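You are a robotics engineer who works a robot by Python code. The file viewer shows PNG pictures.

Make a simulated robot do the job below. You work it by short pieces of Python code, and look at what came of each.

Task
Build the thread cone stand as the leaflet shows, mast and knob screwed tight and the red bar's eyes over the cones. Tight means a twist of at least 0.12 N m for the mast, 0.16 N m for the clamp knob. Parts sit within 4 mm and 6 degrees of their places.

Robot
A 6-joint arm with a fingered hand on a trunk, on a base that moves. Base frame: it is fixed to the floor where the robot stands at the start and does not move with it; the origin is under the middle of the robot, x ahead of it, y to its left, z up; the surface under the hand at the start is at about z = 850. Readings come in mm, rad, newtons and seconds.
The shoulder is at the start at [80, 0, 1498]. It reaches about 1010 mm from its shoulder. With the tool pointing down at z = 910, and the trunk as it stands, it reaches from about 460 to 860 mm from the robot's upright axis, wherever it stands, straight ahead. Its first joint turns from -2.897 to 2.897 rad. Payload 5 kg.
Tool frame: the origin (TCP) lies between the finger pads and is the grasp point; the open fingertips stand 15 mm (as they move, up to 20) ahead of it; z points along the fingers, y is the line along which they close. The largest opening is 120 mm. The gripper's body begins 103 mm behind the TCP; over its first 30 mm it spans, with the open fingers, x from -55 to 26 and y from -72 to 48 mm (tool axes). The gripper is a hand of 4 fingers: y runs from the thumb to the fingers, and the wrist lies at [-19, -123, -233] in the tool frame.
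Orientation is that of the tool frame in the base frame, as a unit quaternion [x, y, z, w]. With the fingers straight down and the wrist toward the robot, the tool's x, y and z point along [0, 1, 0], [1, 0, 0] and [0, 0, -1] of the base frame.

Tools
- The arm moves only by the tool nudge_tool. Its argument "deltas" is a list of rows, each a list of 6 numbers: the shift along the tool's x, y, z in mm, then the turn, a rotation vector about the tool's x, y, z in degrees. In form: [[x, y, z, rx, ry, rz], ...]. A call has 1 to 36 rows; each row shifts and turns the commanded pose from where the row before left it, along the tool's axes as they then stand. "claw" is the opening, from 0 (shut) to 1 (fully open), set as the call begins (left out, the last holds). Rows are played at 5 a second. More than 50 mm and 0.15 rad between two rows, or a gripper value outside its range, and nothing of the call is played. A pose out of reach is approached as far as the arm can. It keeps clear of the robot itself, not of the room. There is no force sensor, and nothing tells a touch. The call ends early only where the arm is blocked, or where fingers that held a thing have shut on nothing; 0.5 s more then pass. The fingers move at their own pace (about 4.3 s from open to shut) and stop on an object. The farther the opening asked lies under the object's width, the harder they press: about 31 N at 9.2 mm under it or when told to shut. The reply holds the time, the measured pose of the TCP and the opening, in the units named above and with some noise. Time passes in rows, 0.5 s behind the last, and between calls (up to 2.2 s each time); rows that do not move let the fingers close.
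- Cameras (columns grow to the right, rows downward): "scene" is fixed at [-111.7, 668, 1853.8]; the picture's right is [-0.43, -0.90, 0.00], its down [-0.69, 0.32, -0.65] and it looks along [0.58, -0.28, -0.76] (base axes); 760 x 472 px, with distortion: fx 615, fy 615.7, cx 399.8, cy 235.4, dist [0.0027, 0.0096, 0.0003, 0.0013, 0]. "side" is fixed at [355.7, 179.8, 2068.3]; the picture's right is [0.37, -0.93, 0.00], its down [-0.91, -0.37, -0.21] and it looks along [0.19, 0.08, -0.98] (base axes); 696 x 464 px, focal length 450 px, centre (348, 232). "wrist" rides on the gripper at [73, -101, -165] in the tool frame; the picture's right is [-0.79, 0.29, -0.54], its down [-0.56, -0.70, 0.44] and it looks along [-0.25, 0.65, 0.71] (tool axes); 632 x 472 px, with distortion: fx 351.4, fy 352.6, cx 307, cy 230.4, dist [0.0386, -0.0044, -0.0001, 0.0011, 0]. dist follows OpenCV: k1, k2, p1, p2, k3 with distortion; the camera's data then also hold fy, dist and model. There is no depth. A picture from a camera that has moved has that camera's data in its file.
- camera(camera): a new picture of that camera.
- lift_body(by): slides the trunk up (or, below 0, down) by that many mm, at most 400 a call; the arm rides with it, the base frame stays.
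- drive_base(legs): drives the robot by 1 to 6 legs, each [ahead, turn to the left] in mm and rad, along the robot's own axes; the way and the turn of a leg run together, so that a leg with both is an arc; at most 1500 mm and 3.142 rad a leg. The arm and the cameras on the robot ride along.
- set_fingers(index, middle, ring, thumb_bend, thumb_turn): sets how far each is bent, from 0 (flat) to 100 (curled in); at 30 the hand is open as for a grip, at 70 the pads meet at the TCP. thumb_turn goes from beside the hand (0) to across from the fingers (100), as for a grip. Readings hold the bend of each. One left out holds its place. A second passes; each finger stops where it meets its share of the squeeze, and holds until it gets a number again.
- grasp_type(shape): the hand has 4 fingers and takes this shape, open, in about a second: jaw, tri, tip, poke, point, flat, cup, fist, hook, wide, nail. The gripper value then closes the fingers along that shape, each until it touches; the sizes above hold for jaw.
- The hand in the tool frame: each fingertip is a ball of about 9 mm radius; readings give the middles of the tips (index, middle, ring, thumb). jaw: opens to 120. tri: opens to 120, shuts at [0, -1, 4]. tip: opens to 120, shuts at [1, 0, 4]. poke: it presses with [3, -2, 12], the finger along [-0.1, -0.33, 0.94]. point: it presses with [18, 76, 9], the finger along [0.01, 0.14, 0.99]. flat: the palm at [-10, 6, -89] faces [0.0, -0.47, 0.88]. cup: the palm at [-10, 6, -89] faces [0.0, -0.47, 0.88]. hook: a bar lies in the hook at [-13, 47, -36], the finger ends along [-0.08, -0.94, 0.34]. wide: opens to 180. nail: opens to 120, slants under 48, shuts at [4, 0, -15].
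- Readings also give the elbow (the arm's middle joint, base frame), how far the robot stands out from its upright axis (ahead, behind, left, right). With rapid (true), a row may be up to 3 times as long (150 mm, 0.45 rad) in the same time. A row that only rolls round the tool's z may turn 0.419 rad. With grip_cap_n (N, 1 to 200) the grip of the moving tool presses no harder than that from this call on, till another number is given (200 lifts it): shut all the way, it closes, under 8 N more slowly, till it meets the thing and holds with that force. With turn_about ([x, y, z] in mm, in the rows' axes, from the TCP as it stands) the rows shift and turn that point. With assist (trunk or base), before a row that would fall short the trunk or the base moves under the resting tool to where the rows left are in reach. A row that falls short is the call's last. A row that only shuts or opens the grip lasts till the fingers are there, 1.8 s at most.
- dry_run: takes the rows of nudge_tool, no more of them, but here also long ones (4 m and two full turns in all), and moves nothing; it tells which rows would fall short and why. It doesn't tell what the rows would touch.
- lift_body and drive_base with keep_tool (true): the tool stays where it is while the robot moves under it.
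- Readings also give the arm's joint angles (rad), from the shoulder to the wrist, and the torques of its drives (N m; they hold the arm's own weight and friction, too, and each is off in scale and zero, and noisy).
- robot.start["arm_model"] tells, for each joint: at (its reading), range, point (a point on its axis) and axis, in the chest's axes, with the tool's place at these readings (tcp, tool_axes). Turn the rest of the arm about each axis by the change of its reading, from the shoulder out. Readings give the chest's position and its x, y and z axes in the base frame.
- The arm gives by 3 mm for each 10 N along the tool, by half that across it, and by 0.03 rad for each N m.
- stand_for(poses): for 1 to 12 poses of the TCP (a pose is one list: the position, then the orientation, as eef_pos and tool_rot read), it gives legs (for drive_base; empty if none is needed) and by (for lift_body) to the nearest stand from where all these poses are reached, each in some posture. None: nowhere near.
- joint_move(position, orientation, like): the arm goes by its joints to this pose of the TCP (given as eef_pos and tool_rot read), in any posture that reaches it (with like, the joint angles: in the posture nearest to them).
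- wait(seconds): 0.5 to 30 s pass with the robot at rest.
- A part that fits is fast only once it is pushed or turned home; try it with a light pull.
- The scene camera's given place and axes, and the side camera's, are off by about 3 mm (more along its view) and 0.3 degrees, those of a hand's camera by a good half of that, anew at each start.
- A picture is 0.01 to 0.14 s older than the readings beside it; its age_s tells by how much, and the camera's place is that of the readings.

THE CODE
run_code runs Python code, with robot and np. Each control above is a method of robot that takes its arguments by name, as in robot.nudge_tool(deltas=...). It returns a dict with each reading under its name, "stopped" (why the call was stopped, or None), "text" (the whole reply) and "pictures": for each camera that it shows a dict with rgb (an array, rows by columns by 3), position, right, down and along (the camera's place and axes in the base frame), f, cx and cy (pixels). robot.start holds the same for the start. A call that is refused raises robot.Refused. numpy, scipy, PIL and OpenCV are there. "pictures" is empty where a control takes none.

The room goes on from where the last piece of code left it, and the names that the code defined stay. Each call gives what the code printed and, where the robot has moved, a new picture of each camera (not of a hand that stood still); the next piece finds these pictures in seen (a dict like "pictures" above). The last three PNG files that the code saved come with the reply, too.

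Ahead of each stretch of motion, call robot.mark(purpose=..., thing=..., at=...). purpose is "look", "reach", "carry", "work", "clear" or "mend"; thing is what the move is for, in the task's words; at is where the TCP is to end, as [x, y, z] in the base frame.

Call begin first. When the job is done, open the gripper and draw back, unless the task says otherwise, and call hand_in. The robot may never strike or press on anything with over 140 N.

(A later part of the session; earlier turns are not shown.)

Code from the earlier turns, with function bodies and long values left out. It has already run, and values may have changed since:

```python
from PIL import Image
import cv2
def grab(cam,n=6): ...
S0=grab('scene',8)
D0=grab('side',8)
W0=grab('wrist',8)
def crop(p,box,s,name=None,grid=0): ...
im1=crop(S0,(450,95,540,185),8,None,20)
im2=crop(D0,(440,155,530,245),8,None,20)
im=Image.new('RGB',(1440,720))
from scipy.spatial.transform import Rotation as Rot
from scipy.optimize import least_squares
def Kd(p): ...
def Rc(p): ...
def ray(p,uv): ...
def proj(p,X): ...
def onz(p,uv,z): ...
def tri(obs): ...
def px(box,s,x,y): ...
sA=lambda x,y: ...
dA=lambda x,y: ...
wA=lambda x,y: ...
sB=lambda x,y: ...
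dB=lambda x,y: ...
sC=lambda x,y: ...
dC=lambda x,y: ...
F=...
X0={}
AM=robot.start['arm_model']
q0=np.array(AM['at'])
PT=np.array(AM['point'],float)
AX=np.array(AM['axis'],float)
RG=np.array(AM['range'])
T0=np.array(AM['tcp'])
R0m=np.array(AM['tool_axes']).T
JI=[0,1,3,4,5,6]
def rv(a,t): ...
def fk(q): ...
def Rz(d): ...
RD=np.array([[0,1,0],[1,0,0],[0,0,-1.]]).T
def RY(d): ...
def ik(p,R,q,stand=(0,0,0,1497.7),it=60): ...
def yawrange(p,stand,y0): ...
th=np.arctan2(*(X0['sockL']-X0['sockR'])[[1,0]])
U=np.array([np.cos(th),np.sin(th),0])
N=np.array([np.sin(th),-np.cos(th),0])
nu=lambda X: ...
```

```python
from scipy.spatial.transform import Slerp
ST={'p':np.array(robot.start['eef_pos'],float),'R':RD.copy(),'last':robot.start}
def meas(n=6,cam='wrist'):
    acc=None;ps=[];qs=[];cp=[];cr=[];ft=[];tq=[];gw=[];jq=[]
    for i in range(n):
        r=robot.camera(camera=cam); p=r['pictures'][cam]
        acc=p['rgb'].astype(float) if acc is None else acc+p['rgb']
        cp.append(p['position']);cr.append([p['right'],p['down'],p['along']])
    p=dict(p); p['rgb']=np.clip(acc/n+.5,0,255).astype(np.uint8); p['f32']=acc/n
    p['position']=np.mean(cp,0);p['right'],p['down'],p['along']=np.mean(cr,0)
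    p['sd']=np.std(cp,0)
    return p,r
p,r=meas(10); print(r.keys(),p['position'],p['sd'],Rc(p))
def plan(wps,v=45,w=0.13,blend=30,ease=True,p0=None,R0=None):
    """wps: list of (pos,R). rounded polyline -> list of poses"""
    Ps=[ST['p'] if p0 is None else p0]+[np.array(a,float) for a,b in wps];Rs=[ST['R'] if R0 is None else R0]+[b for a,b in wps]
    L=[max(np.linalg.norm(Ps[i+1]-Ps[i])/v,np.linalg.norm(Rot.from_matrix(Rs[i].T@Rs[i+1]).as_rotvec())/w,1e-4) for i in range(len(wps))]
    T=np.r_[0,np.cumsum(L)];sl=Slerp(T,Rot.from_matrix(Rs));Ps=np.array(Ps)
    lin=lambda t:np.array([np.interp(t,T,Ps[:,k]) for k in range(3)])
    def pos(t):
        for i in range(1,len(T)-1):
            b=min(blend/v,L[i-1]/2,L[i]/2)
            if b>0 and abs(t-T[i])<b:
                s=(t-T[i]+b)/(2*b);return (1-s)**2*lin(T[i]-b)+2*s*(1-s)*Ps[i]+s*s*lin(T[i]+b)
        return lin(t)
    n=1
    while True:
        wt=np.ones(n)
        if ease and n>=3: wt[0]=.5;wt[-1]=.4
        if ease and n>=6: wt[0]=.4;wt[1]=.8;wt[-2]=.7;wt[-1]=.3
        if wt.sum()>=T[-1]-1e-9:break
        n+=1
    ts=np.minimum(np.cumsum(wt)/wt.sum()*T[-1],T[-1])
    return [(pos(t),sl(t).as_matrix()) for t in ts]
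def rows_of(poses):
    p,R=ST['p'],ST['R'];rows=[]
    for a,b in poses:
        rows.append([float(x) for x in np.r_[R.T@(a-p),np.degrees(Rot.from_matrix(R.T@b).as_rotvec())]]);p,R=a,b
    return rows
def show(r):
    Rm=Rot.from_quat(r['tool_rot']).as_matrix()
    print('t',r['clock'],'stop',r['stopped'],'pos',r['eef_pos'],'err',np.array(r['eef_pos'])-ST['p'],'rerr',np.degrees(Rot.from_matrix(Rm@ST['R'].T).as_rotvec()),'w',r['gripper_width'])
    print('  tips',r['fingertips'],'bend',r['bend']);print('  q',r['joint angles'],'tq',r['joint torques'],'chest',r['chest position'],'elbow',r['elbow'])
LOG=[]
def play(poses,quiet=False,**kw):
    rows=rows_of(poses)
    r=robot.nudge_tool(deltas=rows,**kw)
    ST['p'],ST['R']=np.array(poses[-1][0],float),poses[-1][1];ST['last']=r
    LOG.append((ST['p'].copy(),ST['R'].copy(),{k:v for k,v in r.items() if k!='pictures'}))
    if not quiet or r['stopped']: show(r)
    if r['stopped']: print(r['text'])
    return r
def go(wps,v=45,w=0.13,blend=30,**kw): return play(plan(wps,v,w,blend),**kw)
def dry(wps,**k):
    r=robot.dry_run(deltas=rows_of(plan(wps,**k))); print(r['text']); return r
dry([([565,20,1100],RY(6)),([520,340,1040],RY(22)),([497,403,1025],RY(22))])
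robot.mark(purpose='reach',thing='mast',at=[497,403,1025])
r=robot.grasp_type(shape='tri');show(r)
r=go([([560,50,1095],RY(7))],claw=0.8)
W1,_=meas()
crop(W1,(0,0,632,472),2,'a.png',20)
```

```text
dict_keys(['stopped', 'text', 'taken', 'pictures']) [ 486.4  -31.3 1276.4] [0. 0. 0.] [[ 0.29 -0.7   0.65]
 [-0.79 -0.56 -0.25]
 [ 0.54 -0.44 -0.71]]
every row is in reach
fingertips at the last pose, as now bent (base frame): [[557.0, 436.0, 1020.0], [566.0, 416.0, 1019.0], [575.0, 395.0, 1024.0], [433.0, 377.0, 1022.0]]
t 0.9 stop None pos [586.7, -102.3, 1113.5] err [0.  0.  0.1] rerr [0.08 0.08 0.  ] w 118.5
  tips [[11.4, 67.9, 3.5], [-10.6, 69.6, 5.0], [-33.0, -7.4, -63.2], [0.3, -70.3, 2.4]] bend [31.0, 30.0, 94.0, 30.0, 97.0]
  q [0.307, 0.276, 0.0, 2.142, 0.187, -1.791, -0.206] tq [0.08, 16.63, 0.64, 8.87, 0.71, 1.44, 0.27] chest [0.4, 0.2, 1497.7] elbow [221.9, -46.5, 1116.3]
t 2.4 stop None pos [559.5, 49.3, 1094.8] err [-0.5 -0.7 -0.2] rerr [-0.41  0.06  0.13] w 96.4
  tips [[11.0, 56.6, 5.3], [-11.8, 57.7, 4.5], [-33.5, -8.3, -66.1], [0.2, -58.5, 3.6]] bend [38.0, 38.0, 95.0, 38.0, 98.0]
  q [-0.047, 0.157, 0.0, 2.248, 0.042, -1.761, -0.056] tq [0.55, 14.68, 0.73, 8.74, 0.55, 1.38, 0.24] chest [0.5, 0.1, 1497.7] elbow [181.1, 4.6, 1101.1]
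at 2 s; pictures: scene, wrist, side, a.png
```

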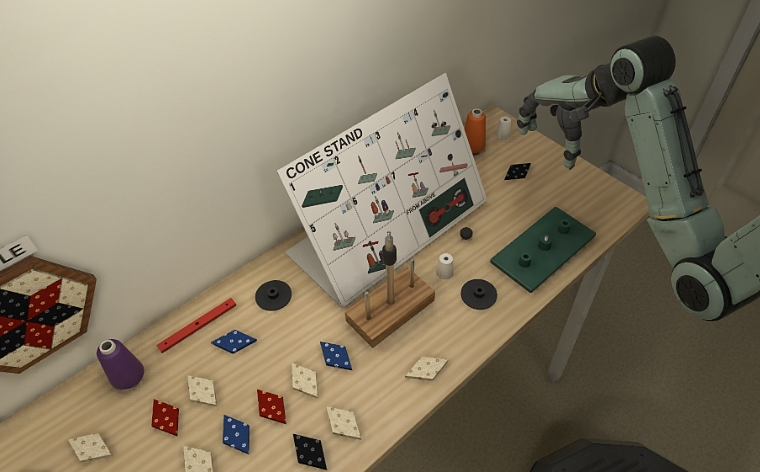

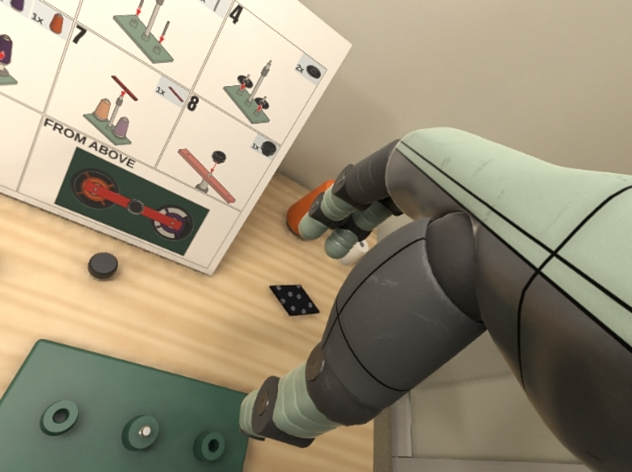

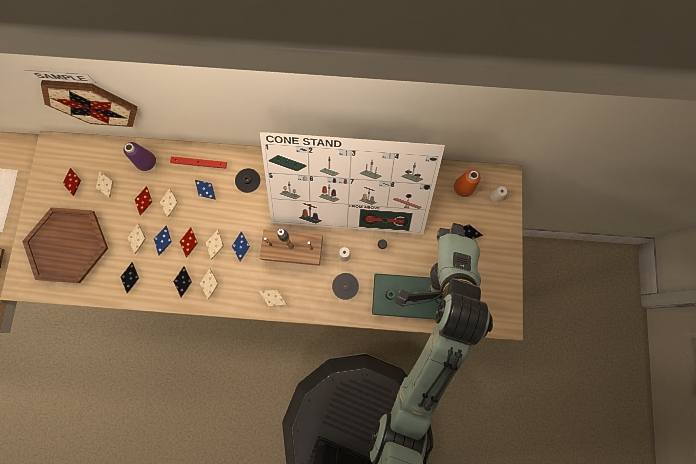

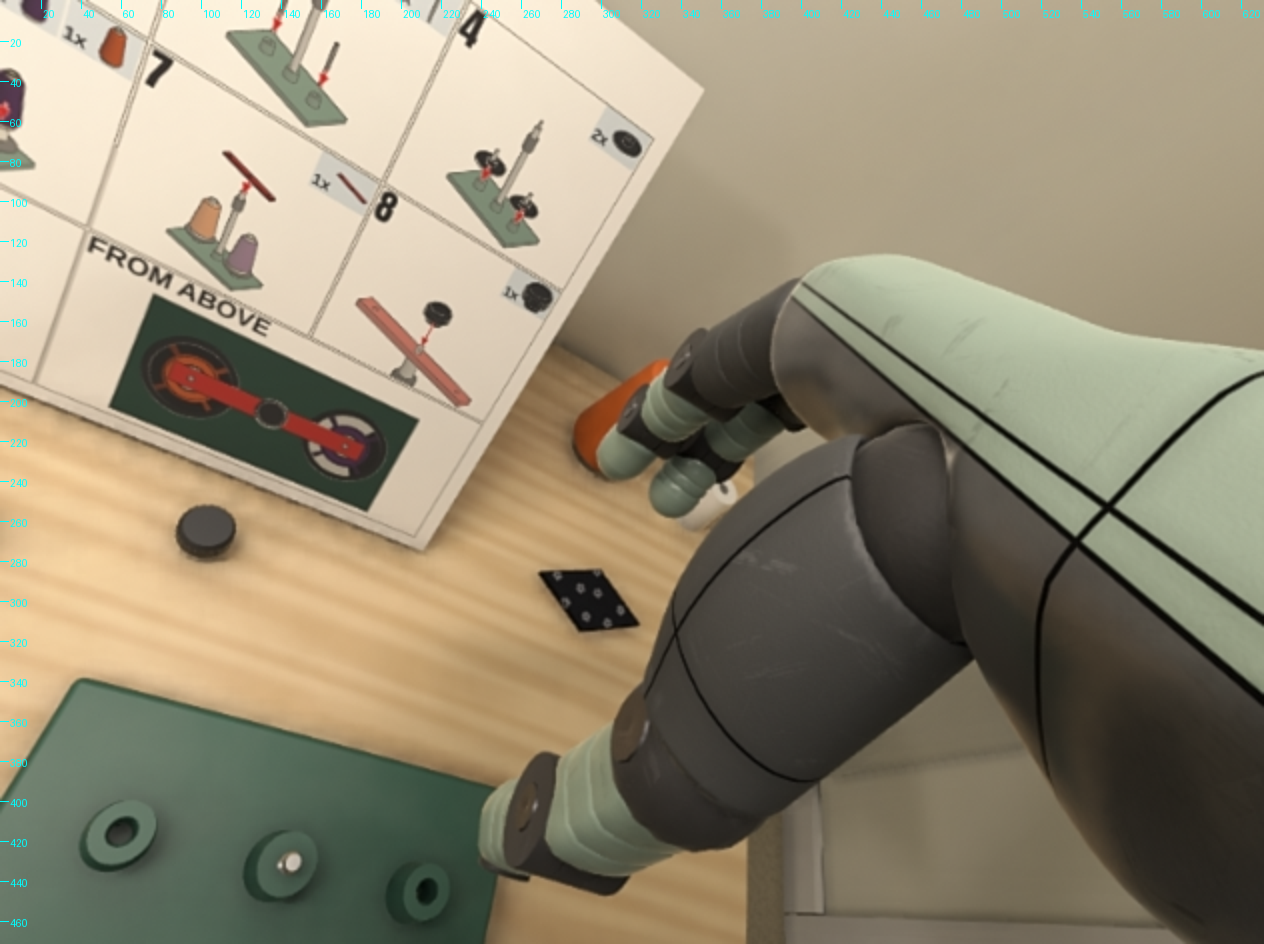

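```python
def pc(p): print(p['position'],np.round(np.r_[p['right'],p['down'],p['along']],4).tolist(),p['age_s'])
print(r['pictures'].keys())
if 'wrist' in r['pictures']: pc(r['pictures']['wrist'])
pc(W1);pc(seen['wrist'])
W1b,rr=meas(6);pc(W1b);print(rr['taken'])
for w,(pp,RR) in[(W0,(np.array(robot.start['eef_pos']),RD)),(W1,(ST['p'],ST['R'])),(W1b,(ST['p'],ST['R']))]:
    print(RR.T@(w['position']-pp),np.round(RR.T@Rc(w),4).T.tolist())
print(np.abs(W1b['f32']-W1['f32']).mean(), np.abs(W1b['f32']-rr['pictures']['wrist']['rgb']).mean())
crop(W1b,(20,380,250,472),6,'a.png',10)
crop(W1b,(0,0,340,290),4,'b.png',20)
```

```text
dict_keys([])
[ 450.8  109.6 1258.7] [0.3822, -0.746, 0.5454, -0.6264, -0.6431, -0.4407, 0.6794, -0.1732, -0.713] 0.099
[ 450.8  109.6 1258.7] [0.3822, -0.746, 0.5454, -0.6264, -0.6431, -0.4407, 0.6794, -0.1732, -0.713] 0.099
[ 450.8  109.6 1258.7] [0.3822, -0.746, 0.5454, -0.6264, -0.6431, -0.4407, 0.6794, -0.1732, -0.713] 0.099

[  71.  -100.3 -163. ] [[-0.7899, 0.2877, -0.5415], [-0.5588, -0.7014, 0.4425], [-0.2525, 0.6521, 0.7148]]
[  72.46 -101.12 -163.7 ] [[-0.787, 0.2884, -0.5454], [-0.5619, -0.7001, 0.4406], [-0.2547, 0.6533, 0.713]]
[  72.46 -101.12 -163.7 ] [[-0.787, 0.2884, -0.5454], [-0.5619, -0.7001, 0.4406], [-0.2547, 0.6533, 0.713]]
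2.166265323666834 20.090350969331805
at 2 s; pictures: a.png, b.png
```

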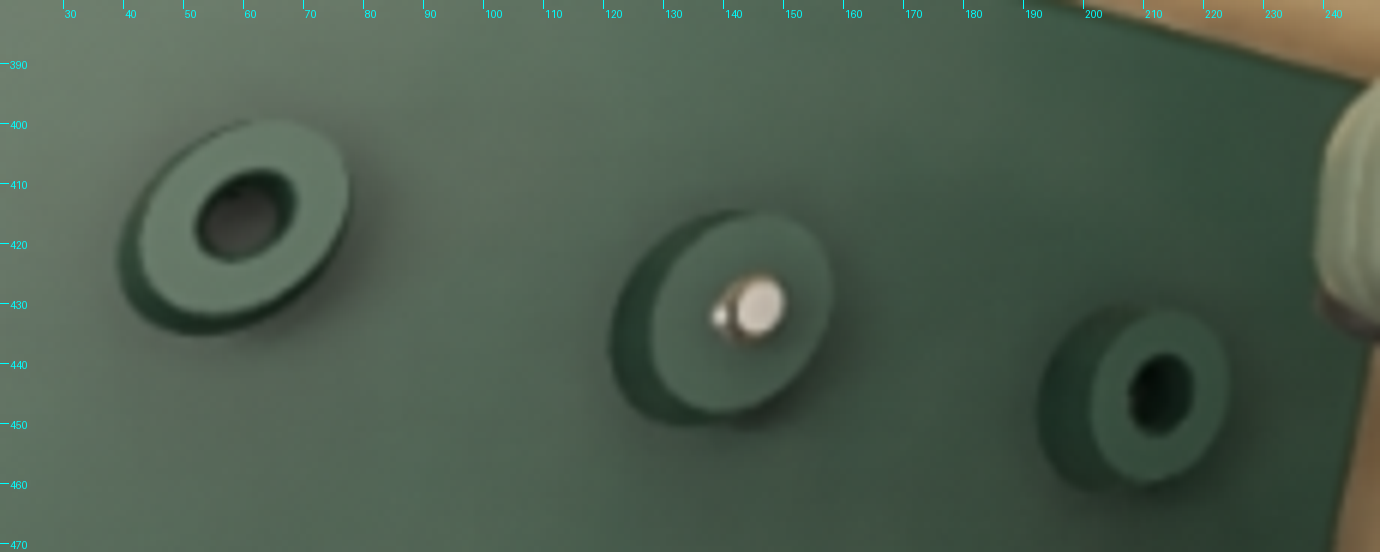

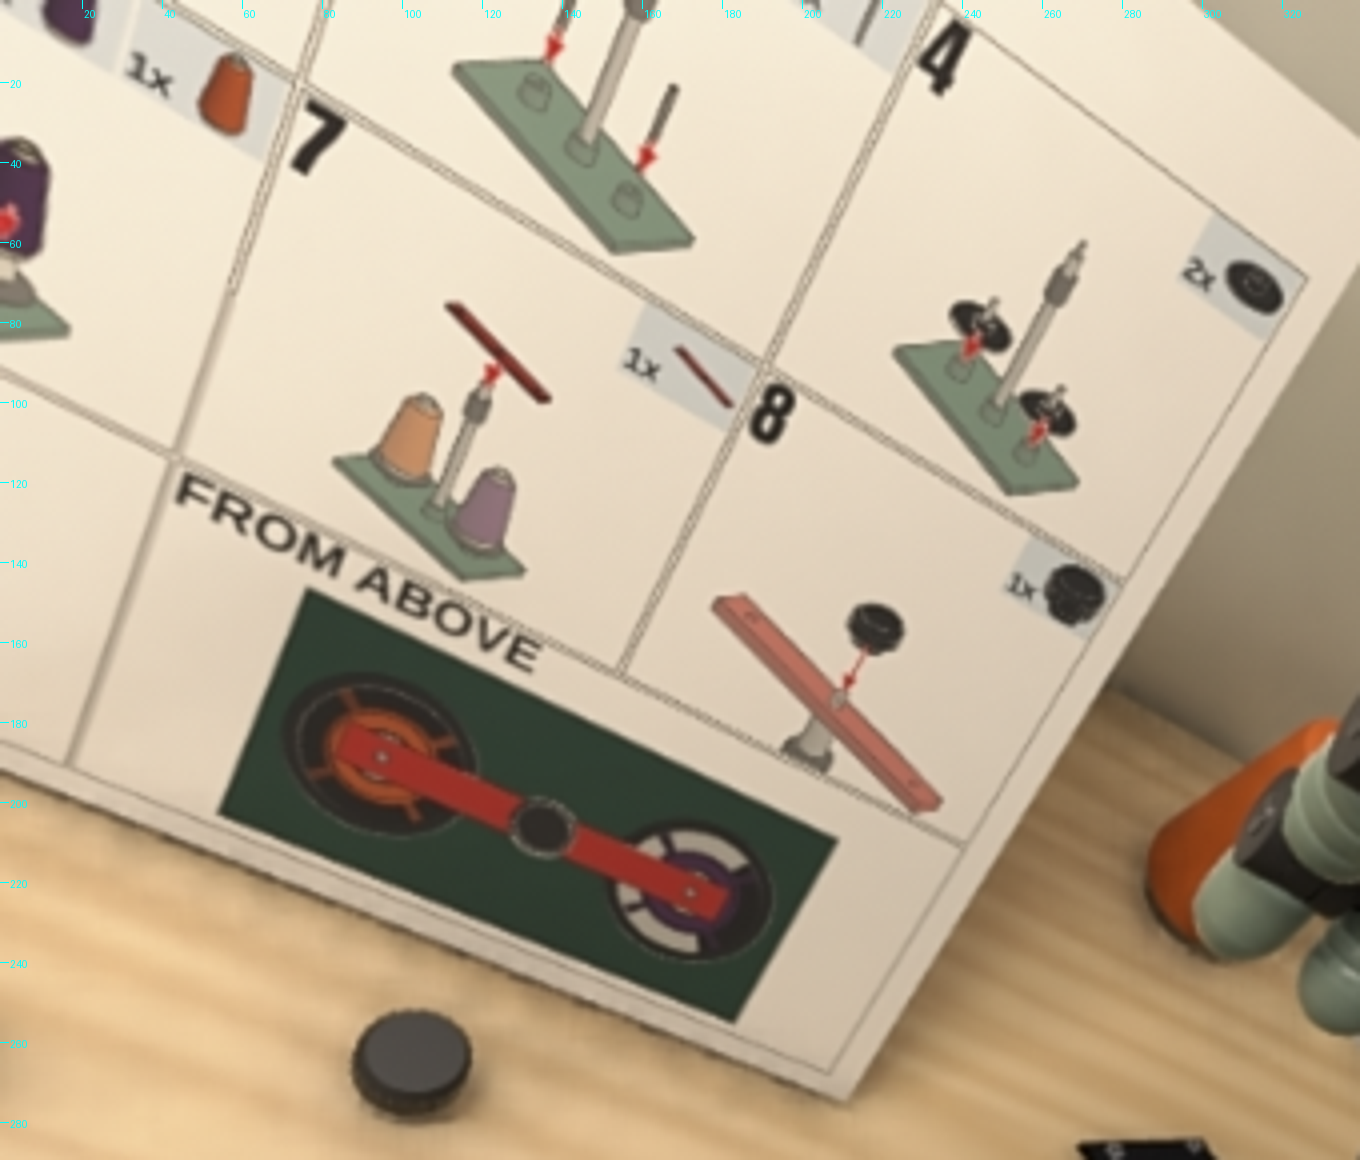

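```python
MP=RD.T@(W0['position']-np.array(robot.start['eef_pos']));MR=RD.T@Rc(W0)
def toolpose(w):
    R=Rc(w)@MR.T; return w['position']-R@MP,R
r=go([([520,345,1045],RY(22))],claw=0.55)
W2,_=meas()
tp,tR=toolpose(W2);print(tp,np.degrees(Rot.from_matrix(tR@ST['R'].T).as_rotvec()))
crop(W2,(0,0,440,472),3,'a.png',20)
```

```text
t 4.7 stop None pos [520.0, 344.0, 1045.4] err [ 0.  -1.   0.4] rerr [-0.03  0.16 -0.24] w 66.6
  tips [[11.6, 41.8, 5.0], [-12.3, 42.3, 4.9], [-33.2, -7.6, -65.4], [0.2, -43.5, 4.5]] bend [48.0, 48.0, 95.0, 48.0, 100.0]
  q [-0.7, 0.25, 0.0, 1.943, -0.188, -1.574, 0.258] tq [0.49, 17.12, 0.62, 10.15, 0.19, 1.53, 0.29] chest [0.5, 0.3, 1497.7] elbow [187.1, 91.0, 1114.1]
[ 519.77  344.99 1046.93] [-0.05  0.19 -0.16]
at 5 s; pictures: scene, wrist, side, a.png
```

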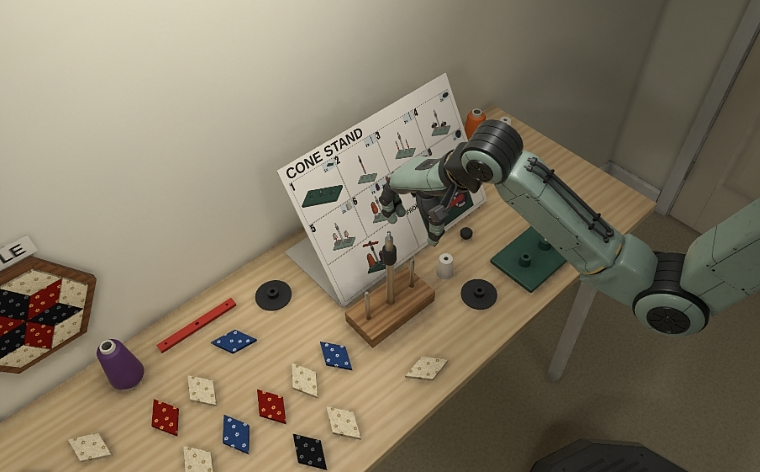

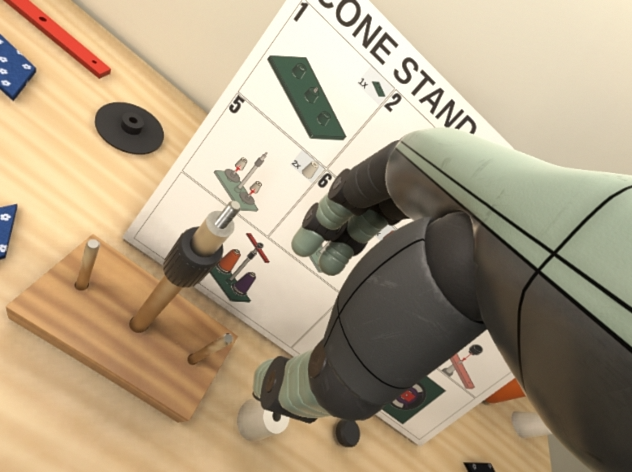

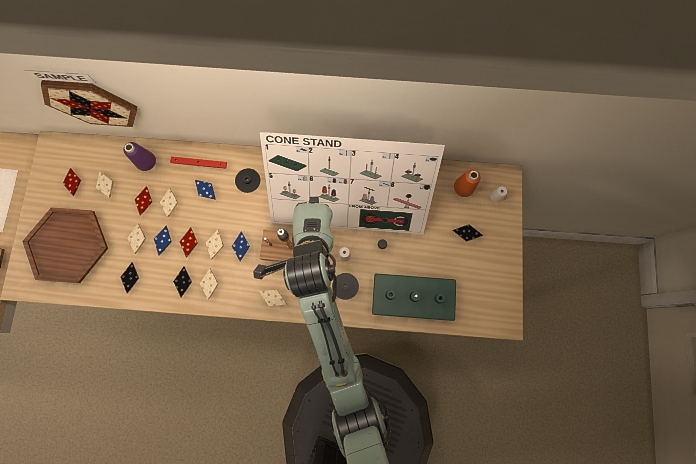

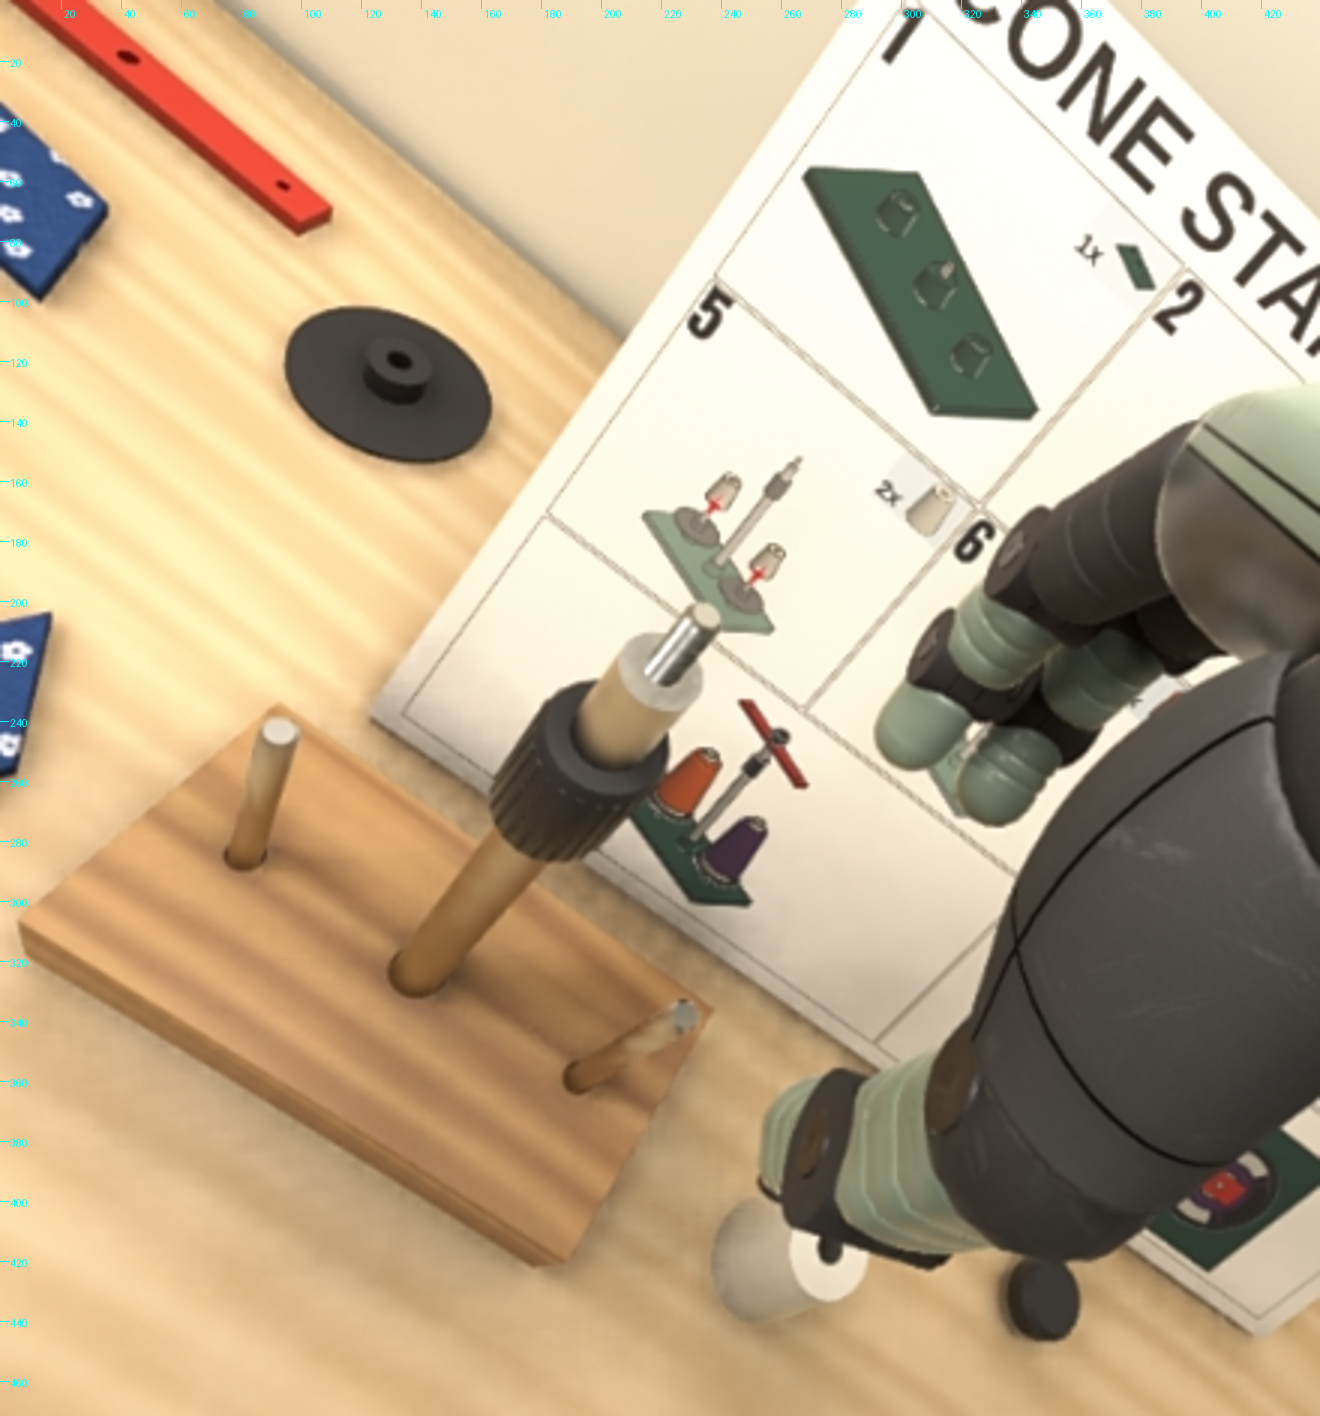

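```python
def rd(r): return np.array(r['eef_pos'],float),Rot.from_quat(r['tool_rot']).as_matrix()
VW={'W0':(W0,rd(robot.start),(np.array(robot.start['eef_pos']),RD)),'W1':(W1b,rd(LOG[0][2]),LOG[0][:2]),'W2':(W2,rd(LOG[1][2]),LOG[1][:2])}
for k,(w,(pp,RR),(pc_,Rc_)) in VW.items():
    print(k,RR.T@(w['position']-pp),np.degrees(Rot.from_matrix(RR.T@Rc(w)@MR.T).as_rotvec()), Rc_.T@(w['position']-pc_))
OBS={}
for k,(s,d,w) in F.items():
    sg=0.35 if k in('sockL','sockR','spinL','spinR','adA','discA','discB','barc','barL','barR','purple','orange','adB','blc','knob') else 0.9
    OBS[k]=[('S',s,sg),('D',d,sg)]+([('W0',w,sg)] if w else [])
w1=lambda x,y:px((20,380),6,x,y); w1b=lambda x,y:px((0,0),4,x,y); w1c=lambda x,y:px((0,0),2,x,y); w2=lambda x,y:px((0,0),3,x,y)
def add(k,v,uv,sg=.35): OBS.setdefault(k,[]).append((v,uv,sg))
add('sockL','W1',w1(246,216));add('sockR','W1',w1(1161,394));add('stud','W1',w1(760,306));add('knob','W1',w1b(414,1054))
add('leafBR','W1',w1b(848,1102),.9);add('leafTR','W1',w1c(705,90),.9)
add('k1','W1',w1c(538,572),.9);add('k2','W1',w1c(640,627),.9);add('k3','W1',w1c(602,569),.9);add('k4','W1',w1c(579,631),.9)
add('masttop','W2',w2(701,617));add('spinL','W2',w2(281,733));add('spinR','W2',w2(684,1016));add('discB','W2',w2(399,360))
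add('barc','W2',w2(128,57));add('barR','W2',w2(283,185));add('adA','W2',w2(830,1247),.6);add('knob','W2',w2(1049,1299),.6)
add('r1','W2',w2(279,703),.9);add('r4','W2',w2(18,921),.9);add('r3','W2',w2(563,1264),.9);add('leafBL','W2',w2(369,714),.9);add('leafBR','W2',w2(1258,1337),.9)
add('spinLb','W2',w2(245,855),.7);add('spinRb','W2',w2(578,1078),.7);add('mastb','W2',w2(416,973),.7)
MPN=np.array([73,-101,-165.])
CAL={'S':np.zeros(6),'D':np.zeros(6),'M':np.zeros(6)}
def setpose(p,pos,R):
    q=dict(p);q['position']=pos;q['right'],q['down'],q['along']=R.T;return q
def fixcam(p,e): return setpose(p,p['position']+e[:3],Rot.from_rotvec(np.radians(e[3:])).as_matrix()@Rc(p))
def toolest(w,rdg):
    # orientation: mean of the reading and the camera's; position: reading
    Rw=Rc(w)@MR.T
    return rdg[0],Rot.from_matrix([Rw,rdg[1]]).mean().as_matrix()
def wcam(w,rdg,M=None,e=np.zeros(6)):
    M=CAL['M'] if M is None else M
    p,R=toolest(w,rdg);p=p+e[:3];R=Rot.from_rotvec(np.radians(e[3:])).as_matrix()@R
    return setpose(w,p+R@(MPN+M[:3]),R@Rot.from_rotvec(np.radians(M[3:])).as_matrix()@MR)
def fproj(p,X):
    Y=(np.atleast_2d(X)-p['position'])@np.array([p['right'],p['down'],p['along']]).T
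    x=Y[:,0]/Y[:,2];y=Y[:,1]/Y[:,2];d=p.get('dist',np.zeros(5));r2=x*x+y*y;k=1+d[0]*r2+d[1]*r2*r2
    return np.c_[p['cx']+p['f']*(x*k+2*d[2]*x*y+d[3]*(r2+2*x*x)),p['cy']+p.get('fy',p['f'])*(y*k+d[2]*(r2+2*y*y)+2*d[3]*x*y)]
XB=dict(X0);CAM={}
def bundle(verbose=True):
    vs=list(VW);ks=[k for k in OBS if len(OBS[k])>1]
    def cams(x):
        c={'S':fixcam(S0,x[:6]),'D':fixcam(D0,x[6:12])}
        for i,v in enumerate(vs): c[v]=wcam(VW[v][0],VW[v][1],x[12:18],x[18+6*i:24+6*i])
        return c
    n0=18+6*len(vs)
    c0=cams(np.zeros(n0))
    for k in ks:
        if k not in XB: XB[k]=tri([(c0[v],uv) for v,uv,_ in OBS[k]])[0]
    by={}
    for i,k in enumerate(ks):
        for v,uv,sg in OBS[k]: by.setdefault(v,[]).append((i,uv[0],uv[1],sg))
    by={v:np.array(a) for v,a in by.items()}
    pri=np.r_[[2.5]*3,[.25]*3,[2.5]*3,[.25]*3,[1.5]*3,[.15]*3,([.4]*3+[.08]*3)*len(vs)]
    def f(x):
        c=cams(x);X=x[n0:].reshape(-1,3)
        return np.concatenate([x[:n0]/pri]+[((fproj(c[v],X[a[:,0].astype(int)])-a[:,1:3])/a[:,3:]).ravel() for v,a in by.items()])
    s=least_squares(f,np.r_[np.zeros(n0),np.concatenate([XB[k] for k in ks])],loss='soft_l1',f_scale=2)
    x=s.x;CAL.update(S=x[:6],D=x[6:12],M=x[12:18]);CAM.update(cams(x))
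    sd=np.sqrt(np.diag(np.linalg.inv(s.jac.T@s.jac)))
    print('cost',s.cost,len(s.fun)-len(x));print(CAL,sd[12:18])
    for i,v in enumerate(vs): print(v,x[18+6*i:24+6*i])
    for i,k in enumerate(ks):
        XB[k]=x[n0+3*i:n0+3*i+3]
        if verbose is True or (verbose and k in verbose): print(k,XB[k],sd[n0+3*i:n0+3*i+3],[(v,round(float(np.linalg.norm(fproj(CAM[v],XB[k])[0]-uv)),1)) for v,uv,_ in OBS[k]])
bundle()
crop(W2,(120,190,250,340),8,'a.png',10)
```

```text
W0 [  71.23 -100.53 -162.76] [-0.08 -0.08  0.  ] [  71.  -100.3 -163. ]
W1 [  72.19 -100.68 -164.22] [-0.16  0.14  0.04] [  72.46 -101.12 -163.7 ]
W2 [  71.86 -100.15 -164.58] [ 0.03 -0.   -0.08] [  71.26  -99.77 -165.3 ]
cost 15.34754155904496 110
{'S': array([-0.15,  0.66,  2.43,  0.01, -0.1 , -0.14]), 'D': array([-0.25,  0.84, -1.37,  0.01,  0.05,  0.11]), 'M': array([-0.65, -0.25,  0.3 ,  0.01, -0.14, -0.06])} [1.27 1.35 1.36 0.12 0.12 0.11]
W0 [ 0.3  -0.09 -0.   -0.02 -0.04 -0.03]
W1 [-0.57  0.15 -0.18  0.02  0.07 -0.03]
W2 [ 0.2  -0.1   0.16 -0.03 -0.04  0.08]
sockL [476.24 110.89 885.19] [1.64 1.47 2.15] [('S', 0.2), ('D', 0.1), ('W1', 0.1)]
sockR [516.1  -11.88 886.41] [1.69 1.52 2.04] [('S', 0.2), ('D', 0.1), ('W0', 0.2), ('W1', 0.3)]
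stud [496.71  49.1  894.38] [1.73 1.62 4.02] [('S', 0.3), ('D', 0.5), ('W1', 0.0)]
masttop [ 493.89  403.31 1087.45] [2.24 1.46 2.7 ] [('S', 0.3), ('D', 1.3), ('W2', 0.0)]
spinL [479.12 455.25 964.89] [1.63 1.49 2.07] [('S', 0.1), ('D', 0.2), ('W2', 0.1)]
spinR [510.09 350.59 964.84] [1.77 1.45 2.35] [('S', 0.1), ('D', 0.3), ('W2', 0.1)]
spinLb [479.15 455.8  883.44] [1.91 1.74 3.79] [('S', 0.4), ('D', 0.1), ('W2', 0.1)]
spinRb [510.46 350.62 883.  ] [2.35 1.63 4.86] [('S', 0.2), ('D', 0.2), ('W2', 0.0)]
mastb [493.87 403.   883.7 ] [2.09 1.6  4.36] [('S', 0.1), ('D', 0.5), ('W2', 0.1)]
adA [532.21 264.5  897.39] [1.86 1.6  2.43] [('S', 0.1), ('D', 0.0), ('W2', 0.2)]
discA [453.6  229.89 869.7 ] [1.84 1.6  2.61] [('S', 0.1), ('D', 0.1)]
knob [595.51 180.04 869.  ] [1.84 1.59 1.97] [('S', 0.1), ('D', 0.2), ('W1', 0.2), ('W2', 0.7)]
b1 [514.1  169.04 860.73] [3.01 2.51 5.22] [('S', 0.3), ('D', 0.3)]
b2 [580.61 -36.96 862.55] [2.11 1.79 3.93] [('S', 0.4), ('D', 0.2), ('W0', 0.2)]
b3 [478.07 -69.16 865.59] [2.86 3.14 5.3 ] [('S', 0.2), ('D', 0.2)]
b4 [411.57 137.32 865.23] [2.62 2.51 5.06] [('S', 0.2), ('D', 0.3)]
r1 [510.29 491.01 881.94] [2.16 1.95 3.9 ] [('S', 1.0), ('D', 0.3), ('W2', 0.5)]
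r3 [478.65 315.58 882.94] [2.09 1.8  4.87] [('S', 0.6), ('D', 0.7), ('W2', 0.2)]
r4 [434.07 467.93 882.69] [1.72 1.72 3.41] [('S', 0.2), ('D', 0.4), ('W2', 0.2)]
discB [624.42 597.13 870.11] [2.11 1.86 2.35] [('S', 0.2), ('D', 0.4), ('W2', 0.1)]
barc [621.23 748.68 860.89] [2.17 2.07 2.35] [('S', 0.0), ('D', 0.0), ('W2', 0.0)]
barL [603.73 810.92 860.25] [2.51 2.2  3.12] [('S', 0.1), ('D', 0.1)]
barR [639.18 686.52 861.21] [2.17 2.   2.35] [('S', 0.0), ('D', 0.2), ('W2', 0.0)]
purple [566.67 885.97 963.24] [2.42 2.26 2.83] [('S', 0.1), ('D', 0.2)]
orange [833.16  27.24 965.57] [2.35 1.79 2.11] [('S', 0.1), ('D', 0.0), ('W0', 0.0)]
adB [847.35 -66.93 899.08] [2.67 1.95 2.61] [('S', 0.1), ('D', 0.0), ('W0', 0.1)]
k1 [707.84  16.13 854.92] [2.67 1.87 3.55] [('S', 0.1), ('D', 0.3), ('W0', 0.1), ('W1', 0.2)]
k2 [723.13 -66.58 860.89] [2.99 2.13 4.01] [('S', 0.3), ('D', 0.2), ('W0', 0.4), ('W1', 0.7)]
k3 [739.98 -21.03 859.6 ] [2.97 1.99 3.79] [('S', 0.3), ('D', 0.4), ('W0', 0.1), ('W1', 0.4)]
k4 [692.65 -30.39 854.45] [2.7  1.95 3.81] [('S', 0.5), ('D', 0.1), ('W0', 0.2), ('W1', 0.5)]
bl1 [571.26 735.56 857.4 ] [3.53 2.5  5.36] [('S', 0.2), ('D', 0.2)]
bl2 [540.96 656.52 855.9 ] [3.33 2.31 5.29] [('S', 0.2), ('D', 0.2)]
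blc [556.62 699.86 860.31] [2.3  1.95 2.95] [('S', 0.1), ('D', 0.2)]
tcorner [ 959.98 -104.97  854.18] [4.69 2.72 4.76] [('S', 0.5), ('D', 0.4), ('W0', 0.3)]
leafTL [ 681.87  530.17 1116.7 ] [3.17 2.05 3.62] [('S', 0.0), ('D', 0.0)]
leafTR [ 808.66  132.32 1117.04] [2.88 1.78 2.06] [('S', 0.3), ('D', 0.5), ('W1', 0.3)]
leafBR [666.96  85.89 855.99] [2.07 1.76 2.26] [('S', 0.5), ('D', 0.8), ('W0', 0.6), ('W1', 0.3), ('W2', 0.4)]
leafBL [538.45 484.24 857.26] [2.36 1.92 4.03] [('S', 0.2), ('D', 0.4), ('W2', 0.1)]
at 5 s; pictures: a.png
```

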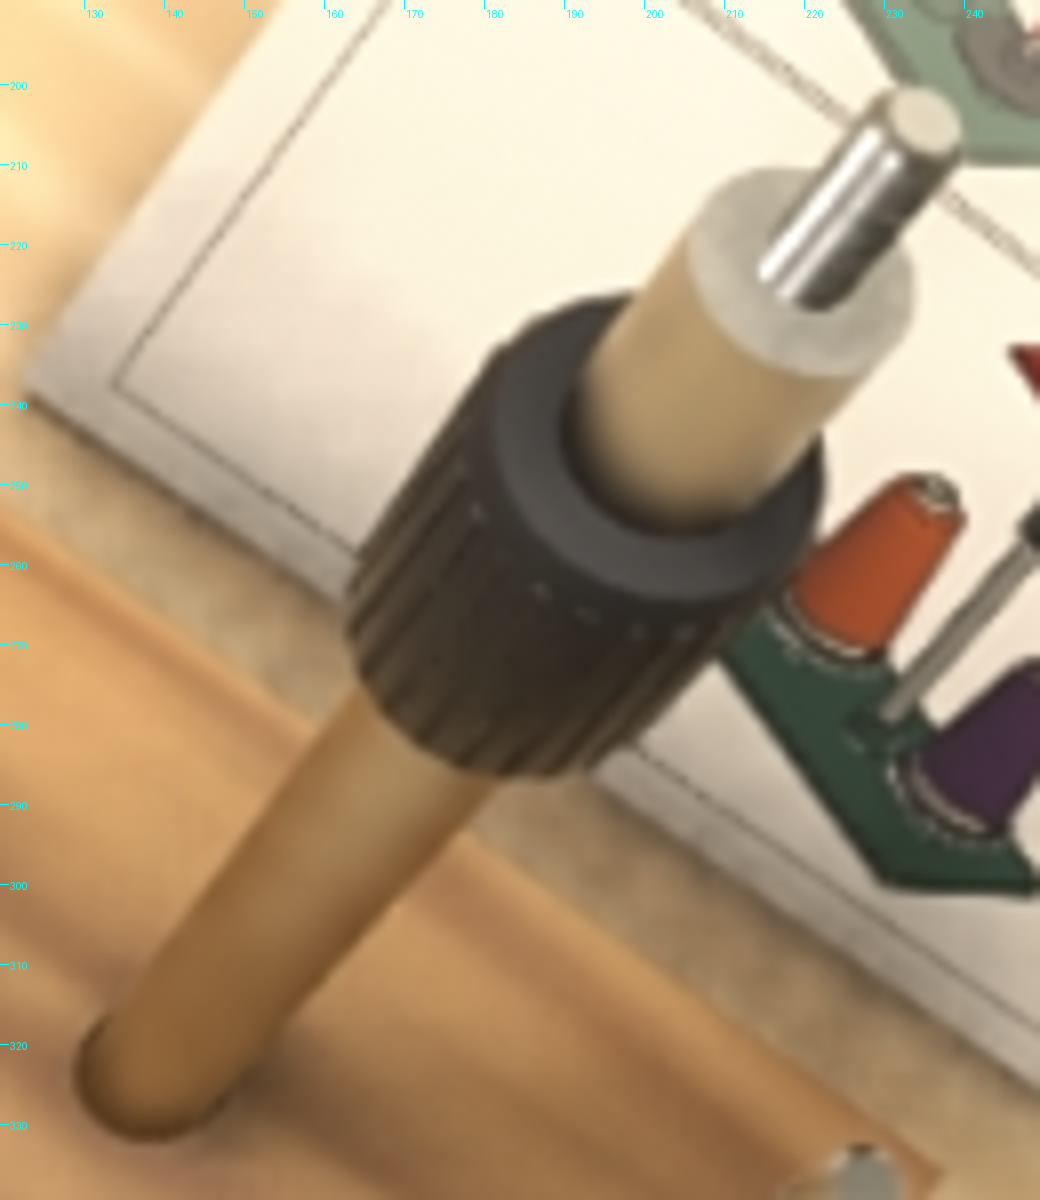

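```python
from PIL import ImageDraw
def circ(c,r,n=(0,0,1),m=48):
    n=np.array(n,float);n/=np.linalg.norm(n);a=np.cross(n,[1,0.01,0.02]);a/=np.linalg.norm(a);b=np.cross(n,a)
    t=np.linspace(0,2*np.pi,m,endpoint=False);return np.array(c)+r*(np.outer(np.cos(t),a)+np.outer(np.sin(t),b))
def ball(p,c,r): return circ(c,r,np.array(c)-p['position'])
def over(p,box,s,curves,name=None,grid=10,gain=1):
    q=dict(p)
    if gain!=1: q['rgb']=(255*(p['rgb']/255.)**(1/gain)).astype(np.uint8)
    im=crop(q,box,s,None,grid);d=ImageDraw.Draw(im)
    cols=[(255,0,0),(0,255,0),(0,128,255),(255,0,255),(255,255,0)]
    for i,c in enumerate(curves):
        uv=(fproj(p,c)-box[:2]+.5)*s
        for x,y in uv: d.ellipse([x-1,y-1,x+1,y+1],fill=cols[i%5])
    if name: im.save(name)
    return im
def tipsW(r):
    p,R=rd(r);return np.array(r['fingertips'])@R.T+p
def zon(p,uv,xy):
    o,v=ray(p,uv);t=np.dot(np.array(xy[:2])-o[:2],v[:2])/np.dot(v[:2],v[:2]);X=o+t*v;return X
c=CAM['W2'];m=XB['masttop']
for nm,uv in[('shoulder',(801,272)),('sleevetop',(655,447))]: print(nm,zon(c,px((120,190),8,*uv),m))
cv=[circ([m[0],m[1],z],r_) for z,r_ in[(m[2],3),(1068.5,8),(1043,13),(1008,13),(883.5,8)]]
over(c,(120,190,250,340),8,cv,'a.png')
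over(c,(240,190,380,430),5,[ball(c,t,9) for t in tipsW(LOG[1][2])],'b.png')
print(np.array([l[2]['fingertips'] for l in LOG]))
```

```text
shoulder [ 494.01  402.93 1070.36]
sleevetop [ 493.94  403.16 1044.8 ]
[[[ 11.   56.6   5.3]
  [-11.8  57.7   4.5]
  [-33.5  -8.3 -66.1]
  [  0.2 -58.5   3.6]]

 [[ 11.6  41.8   5. ]
  [-12.3  42.3   4.9]
  [-33.2  -7.6 -65.4]
  [  0.2 -43.5   4.5]]]
at 5 s; pictures: a.png, b.png
```

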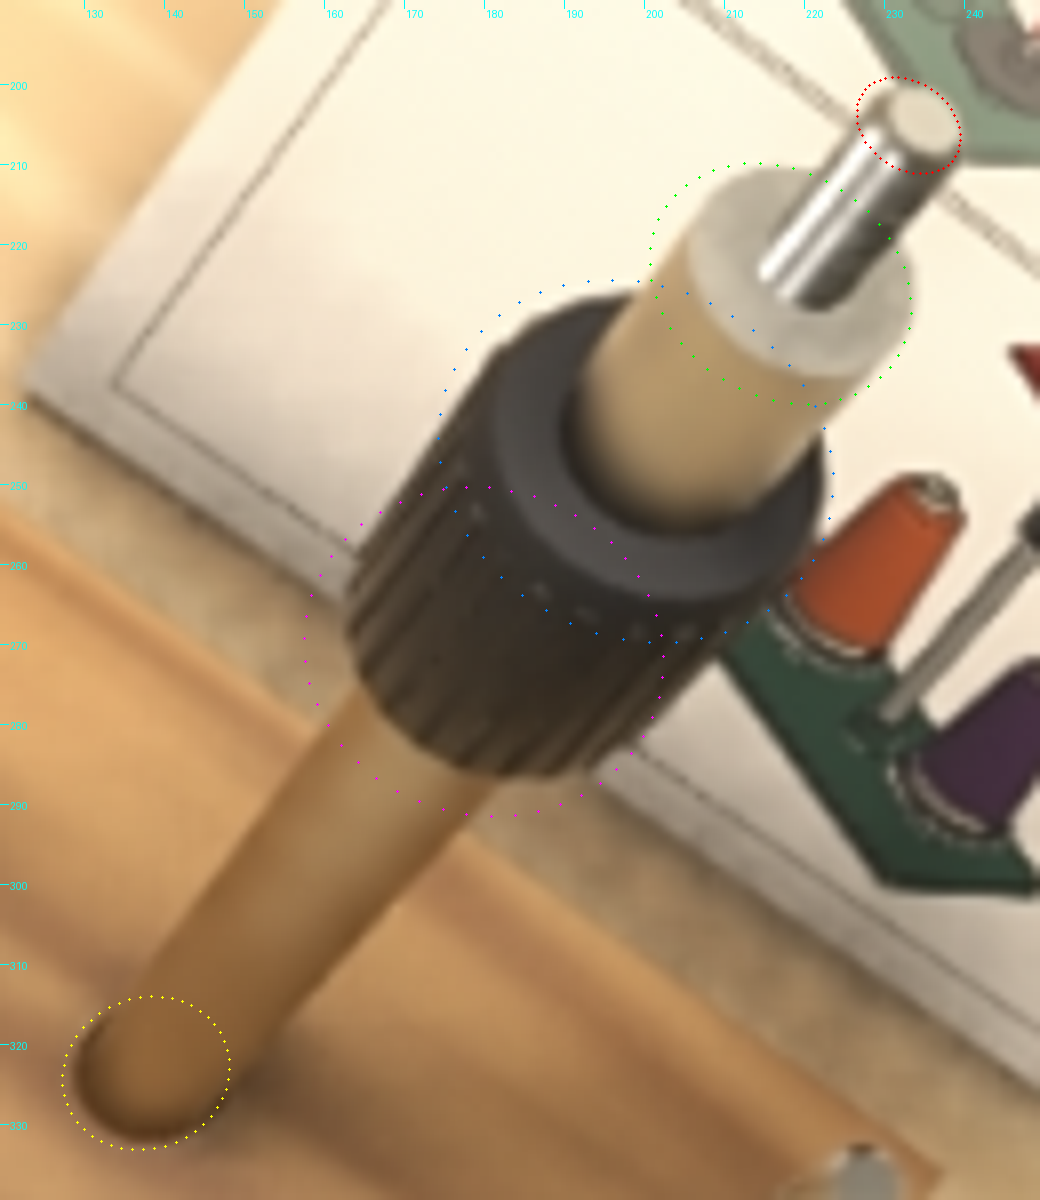

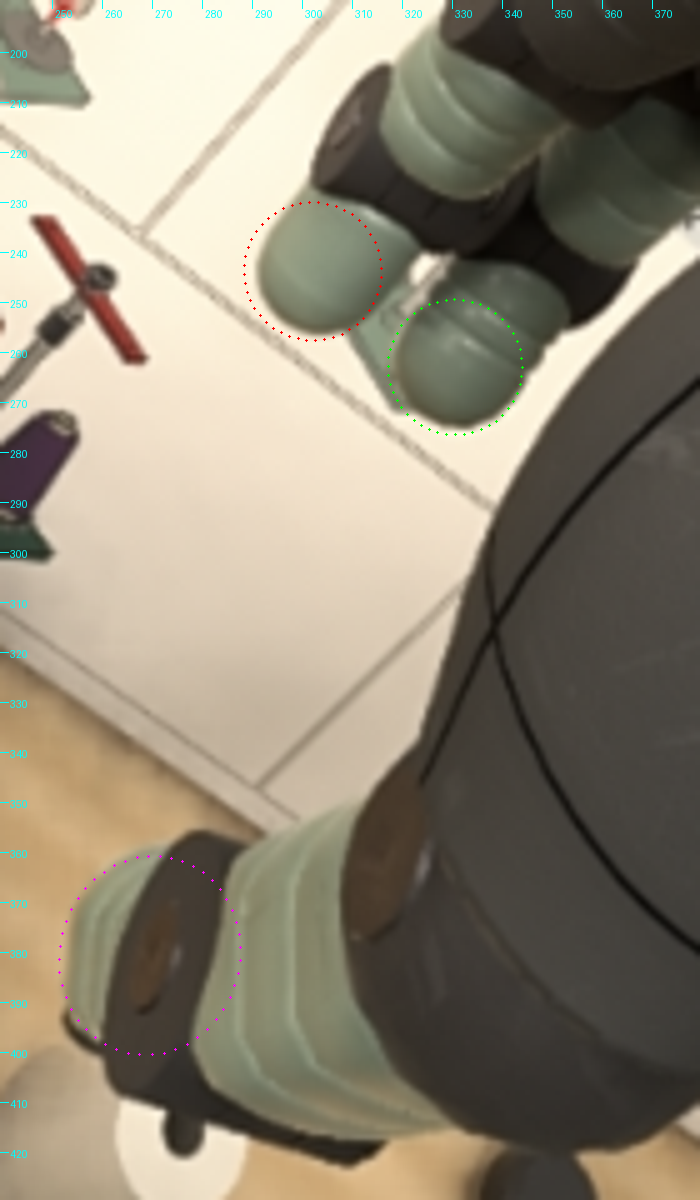

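```python
Rg=RY(25);pg=np.array([494,403,1033.])-Rg@np.array([-0.2,1.1,0])
robot.mark(purpose='reach',thing='mast',at=pg.tolist())
r=go([(pg,Rg)],v=30,claw=0.36)
def hold(n=1,**kw): return play([(ST['p'],ST['R'])]*n,**kw)
W3,_=meas(4);r3=r
r=hold(1,claw=0,grip_cap_n=15)
W4,_=meas(4);r4=r
cv=[circ([494,403,z],r_) for z,r_ in[(1087.4,3),(1070.3,7),(1044.8,12),(1013,12),(883.5,7)]]
def side2(ims,name):
    im=Image.new('RGB',(sum(i.width for i in ims),max(i.height for i in ims)));x=0
    for i in ims: im.paste(i,(x,0));x+=i.width
    im.save(name)
side2([over(wcam(w,rd(rr)),(160,200,400,440),3,cv,grid=20) for w,rr in[(W3,r3),(W4,r4)]],'a.png')
```

```text
t 6.0 stop None pos [492.3, 402.6, 1032.7] err [-0.62 -0.12 -0.3 ] rerr [-0.06 -0.1  -0.09] w 43.5
  tips [[11.9, 29.9, 4.7], [-11.8, 30.3, 3.6], [-33.2, -7.6, -65.4], [0.3, -32.1, 3.3]] bend [56.0, 56.0, 95.0, 55.0, 100.0]
  q [-0.822, 0.274, 0.0, 1.862, -0.229, -1.527, 0.325] tq [0.07, 18.12, 0.6, 10.08, 0.05, 1.27, 0.23] chest [0.5, 0.3, 1497.7] elbow [180.1, 105.5, 1116.1]
t 8.1 stop None pos [492.3, 402.3, 1032.5] err [-0.62 -0.42 -0.5 ] rerr [ 0.1  -0.06 -0.09] w 16.4
  tips [[11.2, 17.1, 5.0], [-11.1, 17.0, 4.7], [-32.9, -7.5, -71.8], [-0.5, -17.4, 3.1]] bend [65.0, 65.0, 99.0, 65.0, 100.0]
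  q [-0.822, 0.272, 0.0, 1.862, -0.229, -1.527, 0.325] tq [0.15, 18.51, 0.59, 10.31, 0.06, 1.33, 0.26] chest [0.4, 0.5, 1497.7] elbow [180.0, 106.5, 1116.9]
at 8 s; pictures: scene, wrist, side, a.png
```

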